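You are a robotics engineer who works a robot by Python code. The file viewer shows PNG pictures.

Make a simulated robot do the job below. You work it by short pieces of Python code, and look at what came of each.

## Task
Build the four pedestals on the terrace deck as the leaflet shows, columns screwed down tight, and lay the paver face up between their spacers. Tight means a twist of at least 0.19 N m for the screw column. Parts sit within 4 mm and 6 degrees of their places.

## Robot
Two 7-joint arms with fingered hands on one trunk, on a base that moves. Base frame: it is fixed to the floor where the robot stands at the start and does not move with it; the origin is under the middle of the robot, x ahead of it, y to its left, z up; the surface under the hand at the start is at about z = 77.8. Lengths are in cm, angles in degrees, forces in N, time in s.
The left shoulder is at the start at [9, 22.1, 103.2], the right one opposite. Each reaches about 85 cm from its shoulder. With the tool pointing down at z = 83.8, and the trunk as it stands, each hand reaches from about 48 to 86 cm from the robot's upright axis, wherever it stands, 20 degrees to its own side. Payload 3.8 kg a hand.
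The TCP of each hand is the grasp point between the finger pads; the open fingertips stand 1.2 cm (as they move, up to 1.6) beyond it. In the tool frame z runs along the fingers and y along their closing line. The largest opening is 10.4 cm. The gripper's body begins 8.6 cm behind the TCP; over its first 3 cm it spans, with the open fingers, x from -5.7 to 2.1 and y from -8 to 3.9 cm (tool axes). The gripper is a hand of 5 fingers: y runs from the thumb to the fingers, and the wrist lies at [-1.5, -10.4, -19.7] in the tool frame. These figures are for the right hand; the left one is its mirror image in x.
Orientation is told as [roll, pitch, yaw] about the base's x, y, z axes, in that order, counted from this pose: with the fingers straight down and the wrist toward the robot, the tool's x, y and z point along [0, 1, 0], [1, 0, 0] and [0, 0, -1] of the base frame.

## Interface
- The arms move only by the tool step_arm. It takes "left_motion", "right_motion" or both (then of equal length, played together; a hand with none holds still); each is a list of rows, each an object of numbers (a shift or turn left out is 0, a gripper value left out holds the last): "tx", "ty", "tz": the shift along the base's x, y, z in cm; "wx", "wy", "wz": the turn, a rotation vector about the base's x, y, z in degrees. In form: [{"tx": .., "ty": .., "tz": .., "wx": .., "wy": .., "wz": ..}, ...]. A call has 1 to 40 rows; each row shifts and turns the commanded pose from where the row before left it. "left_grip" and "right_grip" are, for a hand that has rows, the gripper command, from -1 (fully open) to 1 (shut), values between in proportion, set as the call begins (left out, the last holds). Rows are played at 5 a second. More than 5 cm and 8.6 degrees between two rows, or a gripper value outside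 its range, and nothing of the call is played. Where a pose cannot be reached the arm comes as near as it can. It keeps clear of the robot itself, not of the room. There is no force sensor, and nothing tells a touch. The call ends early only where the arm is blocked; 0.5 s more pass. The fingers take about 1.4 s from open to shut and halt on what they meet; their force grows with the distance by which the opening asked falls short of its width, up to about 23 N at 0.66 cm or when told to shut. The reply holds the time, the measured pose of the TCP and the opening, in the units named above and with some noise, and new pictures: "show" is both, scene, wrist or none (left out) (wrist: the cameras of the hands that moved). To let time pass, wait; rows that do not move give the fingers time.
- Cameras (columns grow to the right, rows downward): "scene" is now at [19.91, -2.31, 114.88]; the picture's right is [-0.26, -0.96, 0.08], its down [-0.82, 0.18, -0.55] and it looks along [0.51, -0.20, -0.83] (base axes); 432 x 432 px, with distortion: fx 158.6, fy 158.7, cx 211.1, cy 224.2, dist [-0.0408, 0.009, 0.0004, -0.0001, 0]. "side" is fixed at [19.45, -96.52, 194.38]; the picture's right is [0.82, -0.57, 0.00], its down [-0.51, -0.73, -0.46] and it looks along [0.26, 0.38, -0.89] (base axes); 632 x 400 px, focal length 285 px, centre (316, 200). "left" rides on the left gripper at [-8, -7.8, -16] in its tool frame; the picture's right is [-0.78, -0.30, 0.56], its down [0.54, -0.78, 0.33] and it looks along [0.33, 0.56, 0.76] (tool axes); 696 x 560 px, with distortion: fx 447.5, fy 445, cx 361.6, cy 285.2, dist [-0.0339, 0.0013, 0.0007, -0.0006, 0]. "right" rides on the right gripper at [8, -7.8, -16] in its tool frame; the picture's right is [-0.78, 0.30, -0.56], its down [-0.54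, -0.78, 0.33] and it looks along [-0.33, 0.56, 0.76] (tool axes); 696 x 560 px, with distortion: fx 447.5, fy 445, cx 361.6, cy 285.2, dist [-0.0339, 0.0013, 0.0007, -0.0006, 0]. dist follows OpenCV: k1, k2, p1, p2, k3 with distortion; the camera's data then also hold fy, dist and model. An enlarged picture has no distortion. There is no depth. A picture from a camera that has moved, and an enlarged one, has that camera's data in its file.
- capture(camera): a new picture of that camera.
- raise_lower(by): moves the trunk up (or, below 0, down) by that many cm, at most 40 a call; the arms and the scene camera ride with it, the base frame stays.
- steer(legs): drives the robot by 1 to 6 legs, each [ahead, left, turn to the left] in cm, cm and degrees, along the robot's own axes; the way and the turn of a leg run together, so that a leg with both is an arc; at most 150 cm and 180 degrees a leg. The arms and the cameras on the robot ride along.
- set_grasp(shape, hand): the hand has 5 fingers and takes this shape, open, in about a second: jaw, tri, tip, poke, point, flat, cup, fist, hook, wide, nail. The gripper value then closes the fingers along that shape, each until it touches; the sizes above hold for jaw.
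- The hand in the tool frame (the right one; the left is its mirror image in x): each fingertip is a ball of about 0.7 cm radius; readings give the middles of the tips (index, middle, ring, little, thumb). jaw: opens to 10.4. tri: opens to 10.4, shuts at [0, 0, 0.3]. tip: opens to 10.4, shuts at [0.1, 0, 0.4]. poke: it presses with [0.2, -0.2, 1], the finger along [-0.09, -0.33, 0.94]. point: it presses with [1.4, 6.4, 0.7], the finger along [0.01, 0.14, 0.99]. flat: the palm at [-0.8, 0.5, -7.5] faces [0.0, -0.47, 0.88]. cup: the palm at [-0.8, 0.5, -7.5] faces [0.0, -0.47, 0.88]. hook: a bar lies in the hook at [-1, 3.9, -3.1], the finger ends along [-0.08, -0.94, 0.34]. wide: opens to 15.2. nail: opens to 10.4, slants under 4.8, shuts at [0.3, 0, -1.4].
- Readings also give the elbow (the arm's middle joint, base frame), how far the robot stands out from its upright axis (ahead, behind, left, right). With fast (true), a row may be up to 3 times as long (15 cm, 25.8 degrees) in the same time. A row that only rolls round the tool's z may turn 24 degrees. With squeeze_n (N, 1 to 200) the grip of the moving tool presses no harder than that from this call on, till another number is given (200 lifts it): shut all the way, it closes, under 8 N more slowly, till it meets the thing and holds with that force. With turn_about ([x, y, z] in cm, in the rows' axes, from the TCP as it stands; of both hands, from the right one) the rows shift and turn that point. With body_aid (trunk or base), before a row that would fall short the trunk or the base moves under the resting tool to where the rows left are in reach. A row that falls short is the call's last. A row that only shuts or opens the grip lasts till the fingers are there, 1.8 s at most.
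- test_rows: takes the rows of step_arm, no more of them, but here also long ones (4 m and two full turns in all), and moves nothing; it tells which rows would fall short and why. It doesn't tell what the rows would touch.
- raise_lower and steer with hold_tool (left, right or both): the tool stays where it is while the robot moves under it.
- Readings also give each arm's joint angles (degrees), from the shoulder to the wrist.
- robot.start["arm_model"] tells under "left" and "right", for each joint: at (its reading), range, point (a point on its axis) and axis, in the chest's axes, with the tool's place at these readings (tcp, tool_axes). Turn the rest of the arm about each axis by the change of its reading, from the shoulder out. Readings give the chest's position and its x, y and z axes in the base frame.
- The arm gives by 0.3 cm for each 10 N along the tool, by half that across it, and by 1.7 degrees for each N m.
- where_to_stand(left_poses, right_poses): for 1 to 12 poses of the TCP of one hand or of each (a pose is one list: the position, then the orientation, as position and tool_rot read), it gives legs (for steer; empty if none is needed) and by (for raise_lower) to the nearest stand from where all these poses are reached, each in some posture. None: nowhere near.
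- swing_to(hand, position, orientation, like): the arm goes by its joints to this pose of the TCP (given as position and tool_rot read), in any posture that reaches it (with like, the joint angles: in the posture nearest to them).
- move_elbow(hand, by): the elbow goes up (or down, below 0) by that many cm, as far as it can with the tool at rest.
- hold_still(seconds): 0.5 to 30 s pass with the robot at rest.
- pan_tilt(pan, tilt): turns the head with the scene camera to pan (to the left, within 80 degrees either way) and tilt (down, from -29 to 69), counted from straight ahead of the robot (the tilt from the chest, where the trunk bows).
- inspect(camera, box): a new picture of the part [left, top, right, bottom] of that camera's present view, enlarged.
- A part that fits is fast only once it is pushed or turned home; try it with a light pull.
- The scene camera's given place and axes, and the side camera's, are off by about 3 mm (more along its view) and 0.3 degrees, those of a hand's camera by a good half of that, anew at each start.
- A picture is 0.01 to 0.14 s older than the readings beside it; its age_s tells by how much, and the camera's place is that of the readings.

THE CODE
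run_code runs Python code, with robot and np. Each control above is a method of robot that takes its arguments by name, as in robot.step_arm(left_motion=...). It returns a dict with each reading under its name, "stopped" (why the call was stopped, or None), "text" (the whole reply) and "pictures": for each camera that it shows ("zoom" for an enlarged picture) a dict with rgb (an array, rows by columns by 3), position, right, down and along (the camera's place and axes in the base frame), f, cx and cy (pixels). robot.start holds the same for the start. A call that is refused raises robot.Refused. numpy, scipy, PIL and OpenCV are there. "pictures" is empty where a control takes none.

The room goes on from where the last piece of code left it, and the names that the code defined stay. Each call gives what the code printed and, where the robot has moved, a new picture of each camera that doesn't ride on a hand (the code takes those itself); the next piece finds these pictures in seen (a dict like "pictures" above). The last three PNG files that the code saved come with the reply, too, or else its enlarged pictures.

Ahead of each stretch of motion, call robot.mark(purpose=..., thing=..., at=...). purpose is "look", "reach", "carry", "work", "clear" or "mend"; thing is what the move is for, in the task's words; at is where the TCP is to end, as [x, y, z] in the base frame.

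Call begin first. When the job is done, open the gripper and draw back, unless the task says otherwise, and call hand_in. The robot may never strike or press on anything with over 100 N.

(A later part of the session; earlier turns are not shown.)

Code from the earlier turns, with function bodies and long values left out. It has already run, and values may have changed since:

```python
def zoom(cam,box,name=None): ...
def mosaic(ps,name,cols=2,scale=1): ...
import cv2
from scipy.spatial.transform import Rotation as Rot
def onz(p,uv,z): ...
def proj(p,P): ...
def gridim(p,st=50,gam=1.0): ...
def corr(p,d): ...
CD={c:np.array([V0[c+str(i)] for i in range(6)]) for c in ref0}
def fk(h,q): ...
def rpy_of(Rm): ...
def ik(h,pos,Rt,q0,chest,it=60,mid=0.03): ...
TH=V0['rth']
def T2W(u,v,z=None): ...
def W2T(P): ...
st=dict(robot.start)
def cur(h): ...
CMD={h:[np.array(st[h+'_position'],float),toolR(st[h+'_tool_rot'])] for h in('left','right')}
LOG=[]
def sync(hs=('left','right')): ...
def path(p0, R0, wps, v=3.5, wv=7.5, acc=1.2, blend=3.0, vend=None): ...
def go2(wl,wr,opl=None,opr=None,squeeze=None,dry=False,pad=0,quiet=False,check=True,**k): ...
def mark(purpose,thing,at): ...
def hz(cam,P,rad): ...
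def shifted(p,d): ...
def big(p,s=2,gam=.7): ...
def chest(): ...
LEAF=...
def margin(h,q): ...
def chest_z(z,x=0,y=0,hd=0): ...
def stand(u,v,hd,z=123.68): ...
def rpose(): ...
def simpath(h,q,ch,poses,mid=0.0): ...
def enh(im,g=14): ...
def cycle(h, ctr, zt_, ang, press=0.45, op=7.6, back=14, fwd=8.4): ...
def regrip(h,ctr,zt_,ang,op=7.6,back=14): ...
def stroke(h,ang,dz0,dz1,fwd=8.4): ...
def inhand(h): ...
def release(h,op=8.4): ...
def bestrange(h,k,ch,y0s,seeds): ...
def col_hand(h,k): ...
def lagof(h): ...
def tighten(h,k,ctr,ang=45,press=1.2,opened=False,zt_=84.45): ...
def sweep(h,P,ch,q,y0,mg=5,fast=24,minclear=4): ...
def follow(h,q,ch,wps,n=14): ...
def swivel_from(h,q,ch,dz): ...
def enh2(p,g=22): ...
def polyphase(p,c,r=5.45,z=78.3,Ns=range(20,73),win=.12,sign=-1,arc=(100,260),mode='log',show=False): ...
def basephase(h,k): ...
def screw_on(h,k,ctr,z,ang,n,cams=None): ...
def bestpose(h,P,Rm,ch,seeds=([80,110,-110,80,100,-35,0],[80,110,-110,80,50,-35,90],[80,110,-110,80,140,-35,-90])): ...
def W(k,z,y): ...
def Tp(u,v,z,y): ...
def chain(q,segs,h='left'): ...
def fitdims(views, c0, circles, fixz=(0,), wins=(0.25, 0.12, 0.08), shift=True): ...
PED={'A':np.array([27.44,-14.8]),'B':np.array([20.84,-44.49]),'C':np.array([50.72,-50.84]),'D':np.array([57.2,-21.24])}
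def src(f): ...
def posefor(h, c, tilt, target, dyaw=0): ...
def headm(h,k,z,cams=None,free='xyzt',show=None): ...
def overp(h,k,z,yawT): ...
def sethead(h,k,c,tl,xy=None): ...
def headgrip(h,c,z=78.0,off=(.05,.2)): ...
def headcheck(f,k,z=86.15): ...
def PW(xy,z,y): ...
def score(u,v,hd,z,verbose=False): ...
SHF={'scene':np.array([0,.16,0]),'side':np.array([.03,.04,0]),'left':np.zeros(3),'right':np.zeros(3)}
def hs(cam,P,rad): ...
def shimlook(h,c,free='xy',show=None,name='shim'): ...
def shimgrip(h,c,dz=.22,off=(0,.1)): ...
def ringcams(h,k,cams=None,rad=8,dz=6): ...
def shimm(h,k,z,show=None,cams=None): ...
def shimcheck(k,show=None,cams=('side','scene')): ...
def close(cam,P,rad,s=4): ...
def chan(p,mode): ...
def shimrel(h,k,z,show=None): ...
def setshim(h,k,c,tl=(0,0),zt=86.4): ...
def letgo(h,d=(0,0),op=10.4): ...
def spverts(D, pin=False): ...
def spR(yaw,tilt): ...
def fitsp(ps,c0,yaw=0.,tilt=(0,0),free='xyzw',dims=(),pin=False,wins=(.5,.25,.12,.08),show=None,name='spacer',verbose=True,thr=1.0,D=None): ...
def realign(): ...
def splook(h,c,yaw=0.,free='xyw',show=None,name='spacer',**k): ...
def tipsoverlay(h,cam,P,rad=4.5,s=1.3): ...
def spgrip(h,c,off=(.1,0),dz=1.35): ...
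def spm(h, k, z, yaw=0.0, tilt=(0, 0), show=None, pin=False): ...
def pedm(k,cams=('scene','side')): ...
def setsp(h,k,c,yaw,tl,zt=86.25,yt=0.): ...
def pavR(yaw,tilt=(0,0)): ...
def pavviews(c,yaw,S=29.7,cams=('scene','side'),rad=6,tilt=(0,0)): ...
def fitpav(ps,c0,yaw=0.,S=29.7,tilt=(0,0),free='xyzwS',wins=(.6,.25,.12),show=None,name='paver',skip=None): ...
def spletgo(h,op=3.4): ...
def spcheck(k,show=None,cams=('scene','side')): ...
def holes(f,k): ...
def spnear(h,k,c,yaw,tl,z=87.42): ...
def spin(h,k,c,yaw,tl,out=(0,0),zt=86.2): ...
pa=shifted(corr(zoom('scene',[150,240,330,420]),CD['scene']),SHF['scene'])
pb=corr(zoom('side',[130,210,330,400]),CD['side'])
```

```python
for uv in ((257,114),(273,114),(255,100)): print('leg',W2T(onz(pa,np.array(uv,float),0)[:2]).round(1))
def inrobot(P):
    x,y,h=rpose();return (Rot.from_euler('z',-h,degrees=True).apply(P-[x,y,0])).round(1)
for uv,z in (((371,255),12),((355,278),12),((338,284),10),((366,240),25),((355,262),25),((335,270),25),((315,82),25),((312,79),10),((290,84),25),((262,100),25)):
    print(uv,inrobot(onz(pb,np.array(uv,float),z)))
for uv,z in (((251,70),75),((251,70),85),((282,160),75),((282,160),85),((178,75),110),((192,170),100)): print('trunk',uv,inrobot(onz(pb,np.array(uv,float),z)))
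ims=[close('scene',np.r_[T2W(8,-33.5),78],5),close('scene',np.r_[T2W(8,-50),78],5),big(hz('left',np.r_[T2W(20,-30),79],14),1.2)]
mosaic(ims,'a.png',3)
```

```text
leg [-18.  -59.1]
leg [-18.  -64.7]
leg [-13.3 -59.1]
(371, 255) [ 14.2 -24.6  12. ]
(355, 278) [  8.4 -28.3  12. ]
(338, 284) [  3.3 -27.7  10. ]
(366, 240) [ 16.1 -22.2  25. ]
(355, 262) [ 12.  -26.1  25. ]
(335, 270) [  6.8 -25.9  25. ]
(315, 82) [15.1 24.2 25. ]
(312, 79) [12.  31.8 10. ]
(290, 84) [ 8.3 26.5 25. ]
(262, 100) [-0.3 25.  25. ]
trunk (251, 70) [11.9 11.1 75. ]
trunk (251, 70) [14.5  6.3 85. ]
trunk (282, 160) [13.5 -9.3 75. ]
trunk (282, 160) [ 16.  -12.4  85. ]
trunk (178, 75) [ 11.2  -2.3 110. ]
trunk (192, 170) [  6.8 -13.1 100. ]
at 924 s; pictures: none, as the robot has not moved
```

View /workdir/runs/start0/a.png

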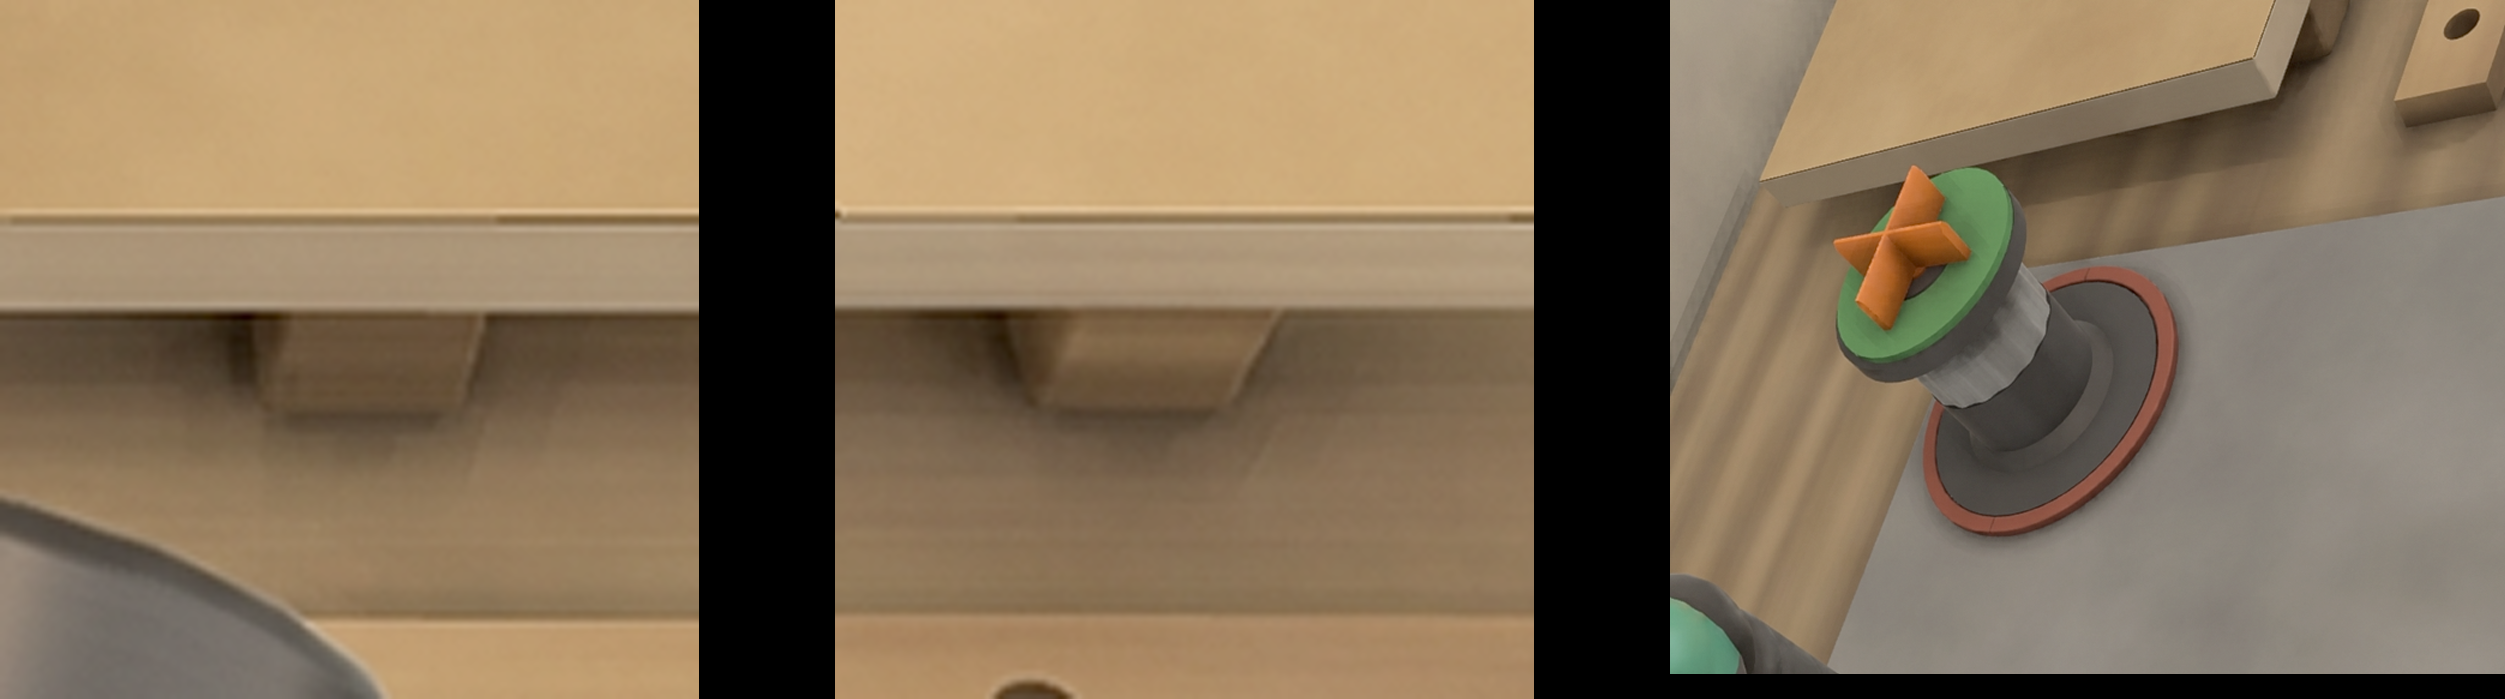

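```python
RT=Rot.from_euler('z',TH,degrees=True).as_matrix()
def sideR(h,al,be):
    s=1 if h=='left' else -1;a,b=np.radians([al,be]);d=np.array([np.sin(b),-s*np.cos(b),0])
    z=d*np.cos(a)-[0,0,np.sin(a)];y=-d*np.sin(a)-[0,0,np.cos(a)];return RT@np.c_[np.cross(y,z),y,z]
def sideP(h,cu,cv,z,du,depth):
    s=1 if h=='left' else -1;return np.r_[T2W(cu+du,cv+s*(14.86-depth)),z]
sd={'left':[[60,40,-60,50,40,-70,120],[80,60,-100,50,80,-70,130],[40,20,-20,50,0,-70,100]],'right':[[60,40,-60,50,40,-70,120]]}
def mirror(q): return q
print(st['right_joint angles'],st['left_joint angles'])
def bestik(h,P,Rm,ch,seeds):
    best=None
    for s_ in seeds:
        q,e,J=ik(h,P,Rm,s_,ch,mid=.06,it=50);sc=min(margin(h,q),q[3]-10) if e<.15 else -e
        if best is None or sc>best[0]: best=(round(sc,1),q.round(),J[3].round())
    return best
for z in (98,104.3,110):
  for hd in (0,-7):
    ch=stand(-45.5,-41,hd,z)
    for al,be in ((40,0),(40,20),(40,35),(30,20)):
        l=bestik('left',sideP('left',22.46,-41.85,80.5,3,3.8),sideR('left',al,be),ch,sd['left'])
        r=bestik('right',sideP('right',22.46,-41.85,80.5,-.8,3.8),sideR('right',al,be),ch,sd['left'])
        print(z,hd,al,be,l,r)
```

```text
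[32.6, 28.4, -65.6, 123.9, 18.9, -75.1, 31.1] [63.3, 95.8, -73.5, 123.5, 99.0, -42.3, -23.6]
98 0 40 0 (22.8, array([110.,  22., -79.,  50.,  94., -92., 118.]), array([ 31., -42.,  97.])) (23.6, array([109.,  33., -79.,  67.,  96., -91., 124.]), array([  14., -106.,   96.]))
98 0 40 20 (26.8, array([109.,  28., -79.,  63.,  92., -88., 144.]), array([ 30., -39.,  96.])) (22.3, array([108.,  37., -79.,  77.,  93., -88., 150.]), array([  13., -108.,   96.]))
98 0 40 35 (12.4, array([  90.,   21.,  -45.,   69.,   61., -103.,  159.]), array([ 30., -41.,  89.])) (8.1, array([  84.,   27.,  -41.,   83.,   62., -107.,  163.]), array([  14., -104.,   87.]))
98 0 30 20 (29.0, array([106.,  34., -77.,  69.,  96., -80., 143.]), array([ 29., -36.,  95.])) (24.7, array([105.,  43., -78.,  82.,  97., -78., 147.]), array([  11., -110.,   95.]))
98 -7 40 0 (23.3, array([109.,  38., -79.,  63.,  95., -92., 122.]), array([ 32., -39.,  97.])) (23.1, array([110.,  19., -79.,  55.,  95., -92., 120.]), array([  14., -103.,   97.]))
98 -7 40 20 (24.0, array([109.,  42., -79.,  73.,  93., -88., 148.]), array([ 32., -37.,  96.])) (26.0, array([109.,  24., -79.,  67.,  92., -88., 146.]), array([  12., -106.,   96.]))
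98 -7 40 35 (9.6, array([  85.,   33.,  -40.,   79.,   63., -105.,  162.]), array([ 31., -41.,  88.])) (11.1, array([  90.,   17.,  -48.,   73.,   62., -103.,  161.]), array([  13., -103.,   88.]))
98 -7 30 20 (26.3, array([105.,  48., -78.,  78.,  98., -79., 146.]), array([ 30., -34.,  95.])) (27.8, array([106.,  30., -77.,  72.,  96., -80., 144.]), array([  10., -108.,   95.]))
104.3 0 40 0 (np.float64(27.9), array([102.,  17., -82.,  38.,  94., -86., 111.]), array([ 29., -44., 101.])) (30.1, array([100.,  30., -82.,  60.,  95., -85., 119.]), array([  14., -104.,  101.]))
104.3 0 40 20 (32.7, array([101.,  24., -82.,  54.,  91., -81., 139.]), array([ 28., -40., 101.])) (26.5, array([ 99.,  34., -82.,  71.,  91., -81., 146.]), array([  12., -106.,  100.]))
104.3 0 40 35 (18.1, array([ 81.,  18., -44.,  62.,  56., -96., 154.]), array([ 27., -42.,  93.])) (13.1, array([ 76.,  25., -43.,  77.,  58., -99., 159.]), array([  12., -102.,   91.]))
104.3 0 30 20 (34.9, array([ 97.,  30., -80.,  60.,  96., -73., 137.]), array([ 28., -37.,  99.])) (29.8, array([ 96.,  40., -81.,  75.,  96., -72., 142.]), array([  10., -108.,   99.]))
104.3 -7 40 0 (30.1, array([101.,  33., -82.,  54.,  95., -85., 117.]), array([ 31., -41., 101.])) (28.9, array([101.,  14., -82.,  45.,  93., -86., 113.]), array([  13., -101.,  101.]))
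104.3 -7 40 20 (28.2, array([100.,  39., -82.,  66.,  91., -81., 144.]), array([ 30., -38., 101.])) (31.0, array([100.,  20., -82.,  59.,  90., -82., 141.]), array([  11., -103.,  100.]))
104.3 -7 40 35 (14.1, array([ 76.,  30., -41.,  73.,  59., -97., 158.]), array([ 28., -41.,  92.])) (17.1, array([ 80.,  14., -46.,  66.,  55., -97., 155.]), array([  11., -100.,   92.]))
104.3 -7 30 20 (31.3, array([ 97.,  44., -81.,  71.,  97., -72., 141.]), array([ 29., -36., 100.])) (33.6, array([ 97.,  26., -80.,  65.,  95., -74., 138.]), array([   9., -106.,   99.]))
110 0 40 0 (np.float64(-0.5), array([ 92.,  -3., -12.,   6.,  24., -84.,  93.]), array([ 26., -51., 107.])) (35.5, array([ 93.,  24., -85.,  48.,  94., -80., 113.]), array([  13., -101.,  105.]))
110 0 40 20 (np.float64(30.8), array([ 93.,  17., -83.,  41.,  91., -76., 132.]), array([ 27., -44., 104.])) (31.7, array([ 92.,  30., -85.,  61.,  90., -75., 140.]), array([  12., -104.,  104.]))
110 0 40 35 (23.5, array([ 76.,  14., -46.,  51.,  54., -88., 149.]), array([ 25., -44.,  98.])) (17.7, array([ 70.,  23., -46.,  68.,  56., -91., 154.]), array([  10., -101.,   96.]))
110 0 30 20 (np.float64(37.7), array([ 89.,  24., -82.,  48.,  97., -69., 129.]), array([ 26., -40., 103.])) (35.7, array([ 89.,  35., -83.,  65.,  96., -67., 136.]), array([  10., -106.,  103.]))
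110 -7 40 0 (np.float64(30.7), array([ 93.,  26., -84.,  41.,  95., -80., 110.]), array([ 29., -44., 105.])) (np.float64(15.5), array([ 93.,   4., -83.,  26.,  93., -81., 103.]), array([ 13., -95., 105.]))
110 -7 40 20 (33.6, array([ 92.,  33., -84.,  56.,  91., -75., 138.]), array([ 29., -40., 105.])) (37.6, array([ 92.,  15., -84.,  48.,  90., -76., 134.]), array([  11., -100.,  104.]))
110 -7 40 35 (18.7, array([ 71.,  27., -43.,  63.,  56., -90., 153.]), array([ 26., -42.,  97.])) (22.3, array([ 75.,  11., -48.,  56.,  53., -89., 150.]), array([  9., -98.,  97.]))
110 -7 30 20 (37.4, array([ 88.,  39., -82.,  61.,  97., -67., 135.]), array([ 28., -38., 104.])) (40.8, array([ 89.,  21., -82.,  53.,  95., -69., 131.]), array([   9., -103.,  103.]))
at 924 s; pictures: none, as the robot has not moved
```

```python
pp,Rm=cur('left');p=hs('scene',pp+Rm@[0,0,-5],10)
ys=np.linspace(-10,9,760);zs=np.linspace(-16,3,760);Y,Z=np.meshgrid(ys,zs)
out=[]
for x0 in (-.7,):
    X=pp+np.stack([np.full(Y.size,x0),Y.ravel(),Z.ravel()],1)@Rm.T;uv=proj(p,X).astype(np.float32)
    im=cv2.remap((255*(p['rgb']/255.)**.6).astype(np.uint8),uv[:,0].reshape(Y.shape),uv[:,1].reshape(Y.shape),cv2.INTER_CUBIC)
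    for a in range(-10,10,2): x=int((a+10)*40);im[::4,min(x,759)]=(0,255,255);cv2.putText(im,str(a),(x+2,12),0,.45,(255,255,0),1)
    for a in range(-16,4,2): y=int((a+16)*40);im[min(y,759),::4]=(0,255,255);cv2.putText(im,str(a),(2,y-2),0,.45,(255,255,0),1)
    out.append(im)
print(Rm.T@(p['position']-pp));mosaic(out,'a.png',1,1.4)
```

```text
[-41.93671336   0.35382534 -38.82261864]
at 924 s; pictures: a.png
```

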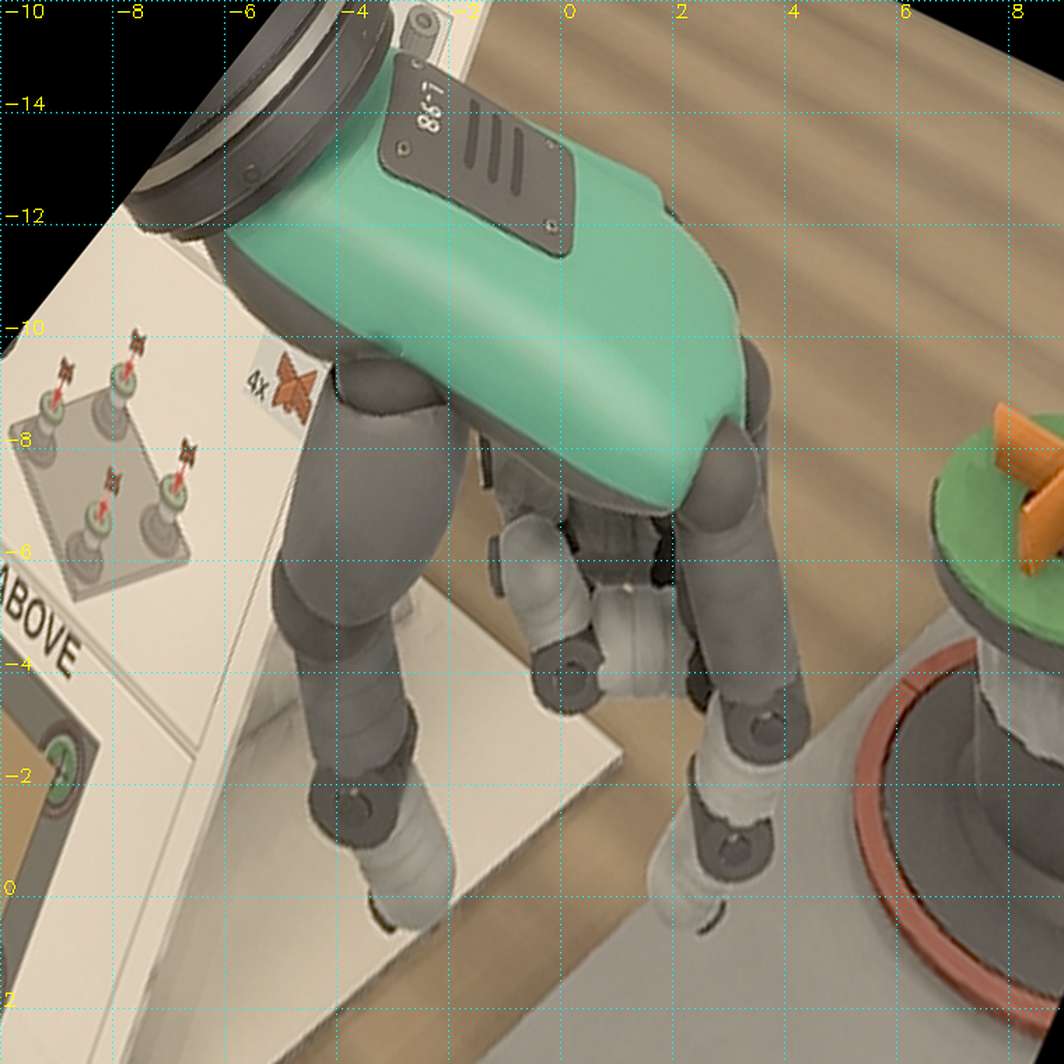

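```python
def handsph(h,yt):
    s=1 if h=='right' else -1;S_=[];d=yt-2.47
    for nm,xt,xm,dz,dm in (('idx',.6,1.3,0,0),('mid',-1.1,-.8,0,0),('ring',-2.8,-2.8,-.38,-.3),('lit',-4.3,-4.7,-1.9,-.9)):
        J=np.array([[xm,3,-7+dm],[xm*.4+xt*.6,3.85+.62*d,-3-.15*d+dz*.8],[xt,3.3+.92*d,-.85-.08*d+dz],[xt,yt,.4+dz]]);rs=[1.0,.82,.75,.7]
        for i in range(3):
            for t in (0,.33,.67): S_.append((*(J[i]+(J[i+1]-J[i])*t),rs[i]+(rs[i+1]-rs[i])*t,nm))
        S_.append((*J[3],.7,nm))
    J=np.array([[.7,-3,-8.5],[.5,-3.8-.45*d,-5.5],[.2,-3.5-.75*d,-1.65],[0,-yt,.3]]);rs=[1.6,1.3,.85,.7]
    for i in range(3):
        for t in (0,.33,.67): S_.append((*(J[i]+(J[i+1]-J[i])*t),rs[i]+(rs[i+1]-rs[i])*t,'thumb'))
    S_.append((*J[3],.7,'thumb'))
    for x in (-3.9,-2.5,-1,.4):
        for y,z in ((1.7,-8.8),(0,-10),(-1.7,-11),(-3.3,-12)): S_.append((x,y,z,1.9,'palm'))
    S_+=[(-1.5,-5.5,-14.5,4.2,'flange'),(-1.5,-10.4,-19.7,6,'wrist'),(8,-7.8,-16,3,'cam')]
    A=np.array([k[:4] for k in S_]);A[:,0]*=s;return A,[k[4] for k in S_]
def sdbox(X,lo,hi):
    c=(np.array(lo)+hi)/2;q=abs(X-c)-(np.array(hi)-c);return np.linalg.norm(np.maximum(q,0),axis=1)+np.minimum(q.max(1),0)
def sdcyl(X,c,r,z0,z1):
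    q=np.c_[np.linalg.norm(X[:,:2]-c,axis=1)-r,abs(X[:,2]-(z0+z1)/2)-(z1-z0)/2];return np.linalg.norm(np.maximum(q,0),axis=1)+np.minimum(q.max(1),0)
O_T=np.r_[T2W(0,0),0]
def handclear(h,P,Rm,yt,pav=(22.46,-41.85,80.5),detail=False):
    A,nm=handsph(h,yt);X=(P+A[:,:3]@Rm.T-O_T)@RT;r=A[:,3];D={}
    D['table']=X[:,2]-76.2;D['deck']=sdbox(X,[-22.5,-22.5,70],[22.5,22.5,77.8])
    if pav is not None: D['paver']=sdbox(X,np.array(pav)-[14.87,14.87,1],np.array(pav)+[14.87,14.87,1])
    D['batten']=np.minimum(sdbox(X,[8,-35.6,70],[37,-32.3,79.5]),sdbox(X,[8,-51.6,70],[37,-48.1,79.5]))
    for k,c in zip('ABCD',((-15.2,15.2),(-15.2,-15.2),(15.2,-15.2),(15.2,15.2))):
        D[k]=np.min([sdcyl(X,c,6.3,77,78.6),sdcyl(X,c,3,77,86),sdcyl(X,c,4.2,85.3,86.5),sdcyl(X,c,2.8,86,88.25)],0)
    W_=P+A[:,:3]@Rm.T;D['leaf']=np.linalg.norm(W_[:,None]-LEAF[None],axis=2).min(1) if X[:,1].max()>10 else X[:,0]*0+99
    out={k:(round(float((v-r).min()),2),nm[int(np.argmin(v-r))]) for k,v in D.items()}
    return out if detail else min((v[0],k,v[1]) for k,v in out.items())
for du in (2,3,4):
  for al,be,dep,z in ((30,10,2.8,80.4),(30,0,2.8,80.4),(33,10,2.6,80.4),(30,15,2.6,80.4)):
    for yt in (3.3,):
        o=handclear('left',sideP('left',22.46,-41.85,z,du,dep),sideR('left',al,be),yt,detail=True);print(du,al,be,dep,yt,{k:v for k,v in o.items() if v[0]<4})
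```

```text
2 30 10 2.8 3.3 {'table': (0.39, 'idx'), 'deck': (1.38, 'mid'), 'paver': (0.49, 'lit'), 'batten': (2.9, 'mid'), 'C': (1.69, 'palm')}
2 30 0 2.8 3.3 {'table': (0.39, 'idx'), 'deck': (0.76, 'lit'), 'paver': (0.52, 'lit'), 'batten': (2.96, 'thumb'), 'C': (1.89, 'palm')}
2 33 10 2.6 3.3 {'table': (0.51, 'idx'), 'deck': (1.41, 'mid'), 'paver': (0.32, 'lit'), 'batten': (2.87, 'thumb'), 'C': (1.78, 'palm')}
2 30 15 2.6 3.3 {'table': (0.39, 'mid'), 'deck': (1.37, 'mid'), 'paver': (0.48, 'lit'), 'batten': (2.86, 'ring'), 'C': (1.65, 'palm')}
3 30 10 2.8 3.3 {'table': (0.39, 'idx'), 'deck': (1.44, 'lit'), 'paver': (0.49, 'lit'), 'batten': (2.9, 'mid'), 'C': (2.24, 'palm')}
3 30 0 2.8 3.3 {'table': (0.39, 'idx'), 'deck': (0.76, 'lit'), 'paver': (0.52, 'lit'), 'batten': (2.96, 'thumb'), 'C': (2.52, 'lit')}
3 33 10 2.6 3.3 {'table': (0.51, 'idx'), 'deck': (1.42, 'lit'), 'paver': (0.32, 'lit'), 'batten': (2.87, 'thumb'), 'C': (2.32, 'palm')}
3 30 15 2.6 3.3 {'table': (0.39, 'mid'), 'deck': (1.45, 'mid'), 'paver': (0.48, 'lit'), 'batten': (2.86, 'ring'), 'C': (2.12, 'palm')}
4 30 10 2.8 3.3 {'table': (0.39, 'idx'), 'deck': (1.44, 'lit'), 'paver': (0.49, 'lit'), 'batten': (2.9, 'mid'), 'C': (2.87, 'palm')}
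4 30 0 2.8 3.3 {'table': (0.39, 'idx'), 'deck': (0.76, 'lit'), 'paver': (0.52, 'lit'), 'batten': (2.96, 'thumb'), 'C': (3.05, 'lit')}
4 33 10 2.6 3.3 {'table': (0.51, 'idx'), 'deck': (1.42, 'lit'), 'paver': (0.32, 'lit'), 'batten': (2.87, 'thumb'), 'C': (2.95, 'palm')}
4 30 15 2.6 3.3 {'table': (0.39, 'mid'), 'deck': (1.65, 'ring'), 'paver': (0.48, 'lit'), 'batten': (2.86, 'ring'), 'C': (2.68, 'palm')}
at 924 s; pictures: none, as the robot has not moved
```

```python
def SPose(h,dep,z,al,c=(22.46,-41.85),be=10):
    du=DU[h];return [*sideP(h,c[0],c[1],z,du,dep),sideR(h,al,be)]
DU={'left':3.,'right':-1.}
def pathclear(h,start,wps,yt,pav=(22.46,-41.85,80.5),n=30,blend=1.5):
    ps=path(np.array(start[:3]),start[3],wps,blend=blend)[0](n);o=[handclear(h,p,Rm,yt,pav,True) for p,Rm in ps]
    return {k:min((x[k][0],x[k][1],i) for i,x in enumerate(o)) for k in o[0] if min(x[k][0] for x in o)<6}
for seq in ([(-.2,90,46),(-.2,80.0,46),(2.8,80.5,30)],
            [(0.2,90,46),(0.2,80.0,46),(1.5,80.1,37),(2.8,80.5,30)],
            [(0.,90,42),(0.,80.1,42),(1.4,80.2,35),(2.8,80.5,30)],
            [(-.3,90,40),(-.3,80.2,40),(1.2,80.3,33),(2.8,80.5,30)]):
    print(seq)
    for h in ('left','right'): print('   ',h,pathclear(h,SPose(h,*seq[0]),[SPose(h,*s) for s in seq[1:]],3.2))
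print('at the pedestals')
ZP=86.5+1
for seq in ([(2.8,ZP,30),(1.2,ZP-.5,36),(-1.5,ZP-.6,48),(-2,ZP+8,55)],[(2.8,ZP,30),(1.2,ZP-.6,38),(-1,ZP-.8,55),(-1.5,ZP+8,60)]):
    for h in ('left','right'): print('   ',h,pathclear(h,SPose(h,*seq[0],c=(0,0)),[SPose(h,*s,c=(0,0)) for s in seq[1:]],3.4,pav=(0,0,ZP)))
for z in (ZP,ZP+2.5,ZP+4): print(z,handclear('left',np.array(SPose('left',2.8,z,30,c=(0,0))[:3]),sideR('left',30,10),1.8,None,True)['leaf'])
```

```text
[(-0.2, 90, 46), (-0.2, 80.0, 46), (2.8, 80.5, 30)]
    left {'table': (0.56, 'idx', 29), 'deck': (0.43, 'ring', 17), 'paver': (0.05, 'thumb', 17), 'batten': (2.85, 'mid', 29), 'C': (1.11, 'palm', 14)}
    right {'table': (0.56, 'idx', 29), 'paver': (0.05, 'thumb', 17), 'batten': (2.65, 'mid', 29)}
[(0.2, 90, 46), (0.2, 80.0, 46), (1.5, 80.1, 37), (2.8, 80.5, 30)]
    left {'table': (0.44, 'idx', 19), 'deck': (0.53, 'ring', 17), 'paver': (-0.02, 'thumb', 17), 'batten': (2.73, 'thumb', 20), 'C': (1.39, 'palm', 14)}
    right {'table': (0.44, 'idx', 19), 'paver': (-0.02, 'thumb', 17), 'batten': (2.64, 'thumb', 19)}
[(0.0, 90, 42), (0.0, 80.1, 42), (1.4, 80.2, 35), (2.8, 80.5, 30)]
    left {'table': (0.47, 'idx', 20), 'deck': (0.37, 'ring', 18), 'paver': (0.24, 'thumb', 18), 'batten': (2.85, 'mid', 29), 'C': (0.97, 'palm', 15)}
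    right {'table': (0.47, 'idx', 20), 'paver': (0.24, 'thumb', 18), 'batten': (2.65, 'mid', 29)}
[(-0.3, 90, 40), (-0.3, 80.2, 40), (1.2, 80.3, 33), (2.8, 80.5, 30)]
    left {'table': (0.51, 'idx', 21), 'deck': (0.19, 'ring', 18), 'paver': (0.31, 'lit', 27), 'batten': (2.85, 'mid', 29), 'C': (0.64, 'palm', 15)}
    right {'table': (0.51, 'idx', 21), 'paver': (0.31, 'lit', 27), 'batten': (2.65, 'mid', 29)}
at the pedestals
    left {'deck': (5.56, 'idx', 8), 'paver': (-0.06, 'thumb', 13), 'leaf': (1.72, 'wrist', 0)}
    right {'deck': (5.56, 'idx', 8), 'paver': (-0.06, 'thumb', 13), 'B': (3.95, 'lit', 0)}
    left {'deck': (5.52, 'idx', 8), 'paver': (-0.6, 'thumb', 14), 'leaf': (1.72, 'wrist', 0)}
    right {'deck': (5.52, 'idx', 8), 'paver': (-0.6, 'thumb', 14), 'B': (3.95, 'lit', 0)}
87.5 (1.71, 'wrist')
90.0 (2.89, 'flange')
91.5 (3.34, 'flange')
at 924 s; pictures: none, as the robot has not moved
```

```python
def contacts(h,P,Rm,pav=(22.46,-41.85,80.5)):
    out={}
    for yt in np.arange(3.4,.7,-.05):
        A,nm=handsph(h,yt);X=(P+A[:,:3]@Rm.T-O_T)@RT;d=sdbox(X,np.array(pav)-[14.87,14.87,1],np.array(pav)+[14.87,14.87,1])-A[:,3]
        for f_ in ('idx','mid','ring','lit','thumb'):
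            m=np.array([n==f_ for n in nm])
            if f_ not in out and d[m].min()<-.05:
                i=int(np.argmin(d[m]));out[f_]=(round(yt,1),i,round(14.87-abs(X[m][i,1]-pav[1]),1))
    return out
for al,be,du,dep in ((35,10,3,2.5),(35,20,3,2.3),(40,10,3,2.3),(40,20,3,2.0),(40,10,2,2.3),(38,15,2.5,2.3),(42,15,2.5,2.1),(45,10,2,2.1)):
    P=sideP('left',22.46,-41.85,80.3,du,dep);Rm=sideR('left',al,be)
    o=handclear('left',P,Rm,3.3,detail=True)
    print(al,be,du,dep,{k:v for k,v in o.items() if v[0]<2.6},'leaf',handclear('left',sideP('left',0,0,87.3,du,dep),Rm,1.8,None,True)['leaf']);print('      ',contacts('left',P,Rm))
print(LEAF[:,2].max(),[W2T(x[:2]).round(1) for x in LEAF[LEAF[:,2]>102][[0,-1]]])
```

```text
35 10 3 2.5 {'table': (0.47, 'idx'), 'deck': (1.4, 'lit'), 'paver': (0.33, 'lit'), 'C': (2.42, 'palm')} leaf (2.63, 'wrist')
       {'lit': (np.float64(2.9), 8, np.float64(-0.1)), 'thumb': (np.float64(2.5), 9, np.float64(4.1)), 'ring': (np.float64(2.0), 5, np.float64(-0.3)), 'mid': (np.float64(1.7), 5, np.float64(-0.1)), 'idx': (np.float64(1.6), 5, np.float64(-0.4))}
35 20 3 2.3 {'table': (0.47, 'idx'), 'deck': (1.55, 'mid'), 'paver': (0.23, 'lit'), 'C': (2.51, 'palm')} leaf (1.45, 'cam')
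       {'lit': (np.float64(2.9), 7, np.float64(0.1)), 'thumb': (np.float64(2.5), 9, np.float64(3.9)), 'ring': (np.float64(2.1), 4, np.float64(-0.5)), 'mid': (np.float64(1.8), 5, np.float64(-0.0)), 'idx': (np.float64(1.5), 9, np.float64(1.6))}
40 10 3 2.3 {'table': (0.61, 'idx'), 'deck': (1.54, 'ring'), 'paver': (0.08, 'lit'), 'batten': (2.51, 'thumb')} leaf (3.82, 'flange')
       {'lit': (np.float64(3.1), 9, np.float64(-0.0)), 'thumb': (np.float64(2.7), 9, np.float64(4.2)), 'ring': (np.float64(2.1), 6, np.float64(0.0)), 'mid': (np.float64(1.8), 5, np.float64(-0.5)), 'idx': (np.float64(1.7), 6, np.float64(-0.0))}
40 20 3 2.0 {'table': (0.61, 'idx'), 'deck': (1.46, 'mid'), 'paver': (-0.04, 'lit')} leaf (2.65, 'cam')
       {'lit': (np.float64(3.3), 8, np.float64(-0.0)), 'thumb': (np.float64(2.7), 9, np.float64(3.8)), 'ring': (np.float64(2.4), 5, np.float64(-0.4)), 'mid': (np.float64(1.9), 5, np.float64(-0.5)), 'idx': (np.float64(1.7), 7, np.float64(0.2))}
40 10 2 2.3 {'table': (0.61, 'idx'), 'deck': (1.36, 'mid'), 'paver': (0.08, 'lit'), 'batten': (2.51, 'thumb'), 'C': (2.09, 'palm')} leaf (4.05, 'cam')
       {'lit': (np.float64(3.1), 9, np.float64(-0.0)), 'thumb': (np.float64(2.7), 9, np.float64(4.2)), 'ring': (np.float64(2.1), 6, np.float64(0.0)), 'mid': (np.float64(1.8), 5, np.float64(-0.5)), 'idx': (np.float64(1.7), 6, np.float64(-0.0))}
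38 15 2.5 2.3 {'table': (0.55, 'idx'), 'deck': (1.48, 'mid'), 'paver': (0.11, 'lit'), 'C': (2.37, 'palm')} leaf (2.88, 'cam')
       {'lit': (np.float64(3.1), 8, np.float64(-0.0)), 'thumb': (np.float64(2.6), 9, np.float64(4.1)), 'ring': (np.float64(2.2), 5, np.float64(-0.3)), 'mid': (np.float64(1.9), 5, np.float64(-0.3)), 'idx': (np.float64(1.6), 6, np.float64(0.1))}
42 15 2.5 2.1 {'table': (0.68, 'idx'), 'deck': (1.42, 'mid'), 'paver': (-0.05, 'lit'), 'batten': (2.47, 'thumb'), 'C': (2.4, 'palm')} leaf (3.88, 'cam')
       {'lit': (np.float64(3.3), 9, np.float64(0.0)), 'thumb': (np.float64(2.8), 9, np.float64(4.1)), 'ring': (np.float64(2.3), 6, np.float64(-0.0)), 'mid': (np.float64(1.9), 6, np.float64(0.1)), 'idx': (np.float64(1.8), 7, np.float64(0.2))}
45 10 2 2.1 {'table': (0.78, 'idx'), 'deck': (1.42, 'mid'), 'paver': (-0.02, 'lit'), 'batten': (2.3, 'thumb'), 'C': (2.25, 'palm')} leaf (5.15, 'flange')
       {'lit': (np.float64(3.3), 9, np.float64(-0.5)), 'thumb': (np.float64(2.9), 9, np.float64(4.3)), 'ring': (np.float64(2.3), 7, np.float64(0.0)), 'mid': (np.float64(2.0), 6, np.float64(-0.2)), 'idx': (np.float64(1.9), 7, np.float64(-0.0))}
102.3 [array([ 5., 27.]), array([ 5. , 69.3])]
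at 924 s; pictures: none, as the robot has not moved
```

```python
DU={'left':3.,'right':-1.};AL,BE,DEP,ZG=39,8,2.3,80.25
def SPose(h,dep,z,al,c=(22.46,-41.85),be=BE): return [*sideP(h,c[0],c[1],z,DU[h],dep),sideR(h,al,be)]
res=[]
for yt in (3.3,3.5):
  for a0 in (44,48,52):
    for d0 in (-.2,.3,.7):
      for z0 in (80.4,80.7,81):
        seq=[(d0,88,a0),(d0,z0,a0),(DEP,ZG,AL)]
        o=pathclear('left',SPose('left',*seq[0]),[SPose('left',*s) for s in seq[1:]],yt,n=16,blend=.8)
        ps=path(np.array(SPose('left',*seq[0])[:3]),SPose('left',*seq[0])[3],[SPose('left',*s) for s in seq[1:]],blend=.8)[0](16)
        pv_=min(handclear('left',p,Rm,yt,detail=True)['paver'][0] for p,Rm in ps[:-3])
        res.append((min(pv_,o['table'][0],o['deck'][0]*.7,o['C'][0]*.35),yt,a0,d0,z0,pv_,{k:v[0] for k,v in o.items()}))
for r_ in sorted(res,key=lambda x:-x[0])[:6]: print(r_)
ZP=87.25
for seq in ([(DEP,ZP,AL),(-.3,ZP+.3,48),(-.8,ZP+9,52)],[(DEP,ZP,AL),(-1.,ZP+.2,50),(-1.2,ZP+9,55)]):
    for h in ('left','right'): print('   ',h,pathclear(h,SPose(h,*seq[0],c=(0,0)),[SPose(h,*s,c=(0,0)) for s in seq[1:]],4.2,pav=(0,0,87.5)))
```

```text
(0.43, 3.3, 44, 0.3, 80.7, 0.43, {'table': 0.53, 'deck': 0.95, 'paver': 0.22, 'batten': 2.51, 'C': 1.38})
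(0.4, 3.3, 44, 0.3, 80.4, 0.4, {'table': 0.53, 'deck': 0.74, 'paver': 0.22, 'batten': 2.51, 'C': 1.37})
(0.4, 3.3, 44, 0.7, 80.4, 0.4, {'table': 0.53, 'deck': 0.91, 'paver': 0.22, 'batten': 2.51, 'C': 1.65})
(0.38, 3.3, 48, -0.2, 80.7, 0.38, {'table': 0.53, 'deck': 0.85, 'paver': 0.22, 'batten': 2.51, 'C': 1.32})
(0.38, 3.5, 44, 0.3, 80.4, 0.55, {'table': 0.38, 'deck': 0.61, 'paver': 0.41, 'batten': 2.64, 'C': 1.37})
(0.38, 3.5, 44, 0.3, 80.7, 0.63, {'table': 0.38, 'deck': 0.82, 'paver': 0.41, 'batten': 2.64, 'C': 1.38})
    left {'deck': (5.24, 'idx', 0), 'paver': (1.01, 'thumb', 9), 'leaf': (2.77, 'palm', 16)}
    right {'deck': (5.24, 'idx', 0), 'paver': (1.01, 'thumb', 9), 'B': (4.45, 'lit', 0)}
    left {'deck': (5.24, 'idx', 0), 'paver': (0.84, 'thumb', 10), 'leaf': (2.45, 'palm', 16)}
    right {'deck': (5.24, 'idx', 0), 'paver': (0.84, 'thumb', 10), 'B': (4.45, 'lit', 0)}
at 924 s; pictures: none, as the robot has not moved
```

```python
def R6(w): return list(w[:3])+list(rpy_of(w[3])) if len(w)==4 else list(w)
SG=(-47,-41,0);u0,v0=W2T(rpose()[:2]);dv=SG[1]-v0;du_=SG[0]-u0
def stage(h,u,z):
    w=SPose(h,.5,z,44);t=W2T(np.array(w[:2]));return [*T2W(u-du_,t[1]-dv),z,w[3]]
WL=[Tp(-4,4,106,25),stage('left',10,115)];WR=[list(CMD['right'][0]+[0,0,7])+[0,0,TH+43],Tp(-6,-30,104,-20),stage('right',6,115)]
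def runsim(h,q,ch,wps,nm,n=24,mid=.015):
    p,Rm,_,_=fk(h,q);o=simpath(h,q,ch,path(ch[1]@p+ch[0],ch[1]@Rm,wps,blend=4)[0](n),mid)
    print('  ',h,nm,'err',round(max(x[1] for x in o),1),min(x[3] for x in o),'margin',round(min(margin(h,x[0]) for x in o)),o[-1][0].round(),'elbow',np.r_[W2T(o[-1][2][3][:2]),o[-1][2][3][2]].round());return o[-1][0]
def lower(h,q,u,v,z0,z1):
    ch=stand(u,v,0,z0);p,Rm,_,_=fk(h,q);P=ch[1]@p+ch[0];Rw=ch[1]@Rm
    for z in np.linspace(z0,z1,10): q,e,J=ik(h,P+[0,0,z-z0],Rw,q,stand(u,v,0,z),mid=.015)
    print('  ',h,'lowered',round(e,1),q.round());return q
for h,wps in (('left',WL),('right',WR)):
    q=runsim(h,np.array(st[h+'_joint angles']),chest(),wps,'stage')
    q=lower(h,q,u0,v0,123.8,104.3);c2=stand(*SG,104.3)
    q=runsim(h,q,c2,[SPose(h,.5,92,44),SPose(h,.5,80.6,44),SPose(h,DEP,ZG,AL)],'grip')
    q=runsim(h,q,c2,[SPose(h,DEP,91,AL),SPose(h,DEP,91,AL,c=(12,-41.85))],'lift')
    for SD in ((-58,-3,0),):
        c3=stand(*SD,104.3);q2=runsim(h,q,c3,[SPose(h,DEP,91,AL,c=(0,0)),SPose(h,DEP,87.25,AL,c=(0,0))],'set')
go2([R6(w) for w in WL],[R6(w) for w in WR],v=4,blend=4,dry=True)
print(robot.where_to_stand(left_poses=[R6(SPose('left',DEP,ZG,AL)),R6(SPose('left',.5,90,44))],right_poses=[R6(SPose('right',DEP,ZG,AL)),R6(SPose('right',.5,90,44))])['text'][:300])
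```

```text
left stage err 0.0 (16.3, 'hand') margin 3 [  87.   31.  -56.   72.   81. -111.  137.] elbow [-20.  15. 122.]
   left lowered 0.0 [  98.   40.  -55.   91.   89. -111.  147.]
   left grip err 0.0 (26.0, 'elbow') margin 4 [ 96.  15. -65.  36.  79. -89. 116.] elbow [ -9. -14.  99.]
   left lift err 0.0 (26.8, 'elbow') margin 13 [  96.   37.  -60.   81.   87. -101.  140.] elbow [-13.  -3. 100.]
   left set err 0.0 (3.2, 'hand') margin 14 [ 95.  45. -66.  86.  90. -95. 137.] elbow [-27.  38. 100.]
   right stage err 0.0 (38.2, 'hand') margin 1 [  82.   38.  -52.   85.   83. -113.  141.] elbow [-22. -59. 120.]
   right lowered 0.0 [  94.   48.  -52.  102.   92. -112.  151.]
   right grip err 0.0 (78.9, 'hand') margin 3 [ 92.  29. -67.  59.  82. -89. 125.] elbow [-12. -75.  98.]
   right lift err 0.0 (77.9, 'hand') margin 15 [ 97.  46. -63.  93.  93. -99. 144.] elbow [-16. -82. 101.]
   right set err 0.0 (35.5, 'hand') margin 17 [ 97.  45. -70.  97.  92. -92. 149.] elbow [-26. -44. 100.]
26 rows: every row is in reach
left fingertips at the last pose, as now bent (base frame): [[45.6, -40.1, 113.1], [44.9, -38.3, 118.6], [43.3, -37.8, 119.4], [42.2, -37.3, 120.0], [45.4, -43.4, 116.7]]
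right fingertips at the last pose, as now bent (base frame): [[35.6, -69.3, 113.9], [33.6, -72.2, 119.1], [31.9, -72.0, 119.8], [30.6, -71.8, 120.2], [36.0, -68.0, 115.5]]
legs: [[7.5, -15.0, 0.0]]
by: -20.0
at 924 s; pictures: scene, side
```

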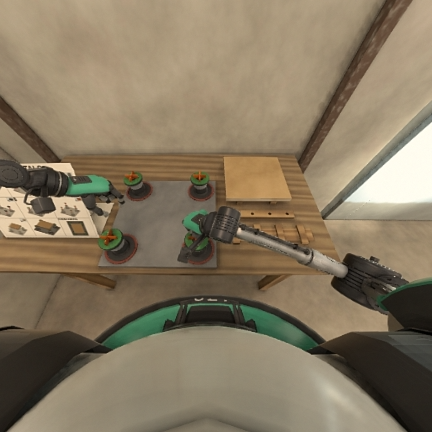

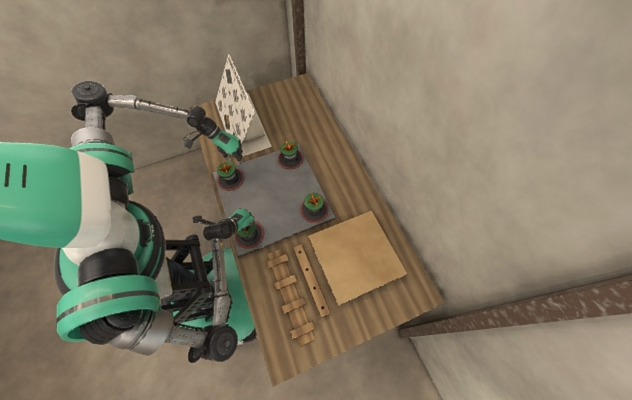

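```python
SG=(-45.9,-41,-3)
def stage(h,u,z,al=40):
    # a pose now that the drive turns into the wanted pose over the paver's edge
    w=SPose(h,.5,z,al);t=W2T(np.array(w[:2]));P=np.r_[T2W(u,t[1]),z]
    x,y,hd=rpose();g=np.r_[T2W(*SG[:2]),0];Rz=Rot.from_euler('z',hd-(SG[2]+TH),degrees=True).as_matrix()
    return [*(Rz@(P-g)+[x,y,0]),Rz@w[3]]
WL=[Tp(-3,3,99,25),stage('left',14,98)];WR=[list(CMD['right'][0]+[0,0,7])+[0,0,TH+43],Tp(-5,-28,98,-20),stage('right',10,98)]
def lowerh(h,q,u,v,z0,z1):
    ch=stand(u,v,0,z0);p,Rm,_,_=fk(h,q);P=ch[1]@p+ch[0];Rw=ch[1]@Rm;m=99
    for z in np.linspace(z0,z1,10): q,e,J=ik(h,P,Rw,q,stand(u,v,0,z),mid=.015);m=min(m,margin(h,q))
    print('  ',h,'lowered',round(e,1),q.round(),round(m));return q
for h,wps in (('left',WL),('right',WR)):
    print([np.r_[W2T(np.array(w[:2])),w[2]].round(1).tolist() for w in wps])
    q=runsim(h,np.array(st[h+'_joint angles']),chest(),wps,'stage')
    q=lowerh(h,q,u0,v0,123.8,104.3);c2=stand(*SG,104.3)
    q=runsim(h,q,c2,[SPose(h,.5,91,44),SPose(h,.5,80.6,44),SPose(h,DEP,ZG,AL)],'grip')
    q=runsim(h,q,c2,[SPose(h,DEP,91,AL),SPose(h,DEP,91,AL,c=(14,-41.85))],'lift')
    for SD in ((-60,-1,-3),):
        c3=stand(*SD,104.3);q2=runsim(h,q,c3,[SPose(h,DEP,91,AL,c=(0,0)),SPose(h,DEP,87.25,AL,c=(0,0))],'set')
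go2([R6(w) for w in WL],[R6(w) for w in WR],v=4,blend=4,dry=True)
for h,wps in (('left',WL),('right',WR)):
    ps=path(*CMD[h],[R6(w) for w in wps],blend=4)[0](30);print(h,min(handclear(h,p,Rm,3) for p,Rm in ps[(5 if h=='right' else 0):]))
```

```text
[[-3.0, 3.0, 99.0], [10.3, -3.8, 98.0]]
   left stage err 0.0 (16.3, 'hand') margin 13 [ 66.  35. -53.  72.  73. -93. 129.] elbow [-23.  17. 114.]
   left lowered 0.0 [  95.   40.  -47.   85.   86. -115.  144.] 0
   left grip err 0.0 (26.3, 'elbow') margin 1 [ 92.  26. -62.  51.  78. -90. 122.] elbow [ -8. -10.  98.]
   left lift err 0.0 (26.1, 'elbow') margin 13 [  95.   41.  -60.   82.   87. -101.  140.] elbow [-11.  -3. 100.]
   left set err 0.0 (3.2, 'hand') margin 14 [ 95.  45. -65.  83.  89. -95. 138.] elbow [-27.  38. 100.]
[[-15.3, -15.3, 94.8], [-5.0, -28.0, 98.0], [7.9, -32.7, 98.0]]
   right stage err 0.0 (38.2, 'hand') margin 0 [  50.   15.  -21.   77.   41. -112.  118.] elbow [-24. -49. 106.]
   right lowered 0.0 [  97.   38.  -50.   90.   89. -113.  145.] 0
   right grip err 0.0 (79.2, 'hand') margin 2 [ 92.  25. -66.  59.  81. -90. 125.] elbow [-12. -75.  97.]
   right lift err 0.0 (78.1, 'hand') margin 15 [ 97.  39. -64.  87.  91. -99. 142.] elbow [-15. -81. 101.]
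   right set err 0.0 (35.5, 'hand') margin 16 [ 97.  39. -70.  88.  91. -93. 143.] elbow [-29. -41. 100.]
26 rows: every row is in reach
left fingertips at the last pose, as now bent (base frame): [[48.2, -37.5, 95.9], [47.4, -35.4, 101.3], [45.8, -34.9, 102.1], [44.7, -34.4, 102.6], [48.2, -40.6, 99.7]]
right fingertips at the last pose, as now bent (base frame): [[39.9, -67.1, 96.8], [38.0, -70.4, 101.8], [36.2, -70.3, 102.4], [35.0, -70.3, 102.8], [40.2, -65.8, 98.5]]
left (7.94, 'A', 'thumb')
right (6.14, 'B', 'idx')
at 924 s; pictures: scene, side
```

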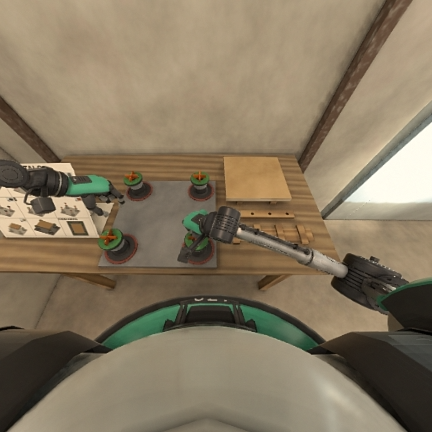

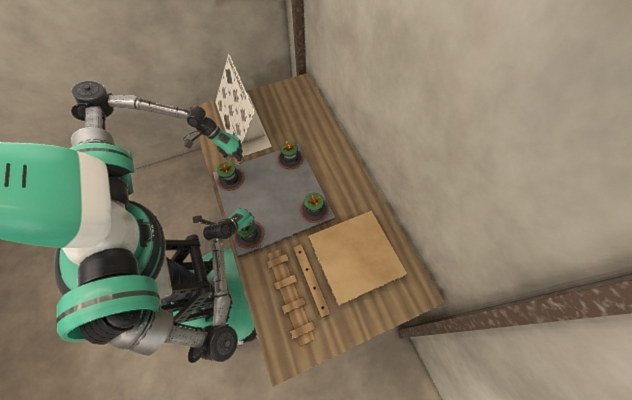

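```python
mark('clear','spacer',PW(PED['B'],95,43))
spletgo('right')
assert st['right_opening']>2.8
mark('reach','paver',SPose('left',DEP,ZG,AL))
sync(('left',))
WL=[Tp(-3,3,99,25),stage('left',14,96,30)];WR=[list(CMD['right'][0]+[0,0,8])+[0,0,TH+43],Tp(-5,-28,97,-20),stage('right',10,96,30)]
go2([R6(w) for w in WL],[R6(w) for w in WR],v=4,blend=3.5)
print(st['left_joint angles'],st['right_joint angles'],st['left_elbow'],st['right_elbow'])
sh=[];SPC={k:spcheck(k,sh) for k in 'ABCD'};mosaic(sh,'a.png',4,.8)
for h in ('left','right'): lowerh(h,np.array(st[h+'_joint angles']),u0,v0,123.8,104.3)
```

```text
right [20.93, -44.63, 87.81] [-2.2, -0.3, 31.7] open 3.39 cmd [ 20.86 -44.51  87.86] [-2.2 -0.1 31.4] t 926.2
[[0.01, 2.39, 0.47], [-0.82, -0.44, -4.81], [-2.58, -0.72, -5.5], [-3.69, -0.83, -6.23], [0.0, -2.45, 0.27]]
left [48.37, -38.6, 96.06] [-0.2, 59.7, 88.6] open 3.64 cmd [ 48.32 -38.67  96.  ] [-0.  60.  88.9] t 932.1
right [39.94, -66.68, 95.85] [0.0, 60.2, -107.1] open 3.39 cmd [ 39.83 -66.4   96.  ] [   0.    60.  -107.1] t 932.1
[62.5, 38.8, -53.3, 71.5, 81.1, -83.5, 124.3] [44.2, 13.5, -12.3, 76.6, 43.5, -107.0, 112.6] [18.98, -9.66, 112.58] [4.15, -75.17, 103.91]
spacer on A xyzwt [ 27.45 -14.8   86.58] yaw 0.8 [-0.6  0.1]  160/160:0.001 103/104:0.006
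   T [-15.12  15.17]
spacer on B xyzwt [ 20.91 -44.51  86.52] yaw 0.3 [0.1 0.7]  172/173:-0.001 136/137:0.002
   T [-15.24 -15.26]
spacer on C xyzwt [ 50.65 -50.85  86.52] yaw -0.8 [-0.3  0.7]  151/151:0.003 156/156:0.003
   T [ 15.16 -15.18]
spacer on D xyzwt [ 57.05 -21.22  86.56] yaw -0.1 [-0.4  0.3]  117/117:-0.000 98/99:0.005
   T [15.16 15.14]
   left lowered 0.0 [  89.   46.  -45.   89.   92. -104.  142.] 11
   right lowered 0.0 [  80.   35.  -31.   93.   83. -114.  142.] 1
at 932 s; pictures: scene, side, a.png
```

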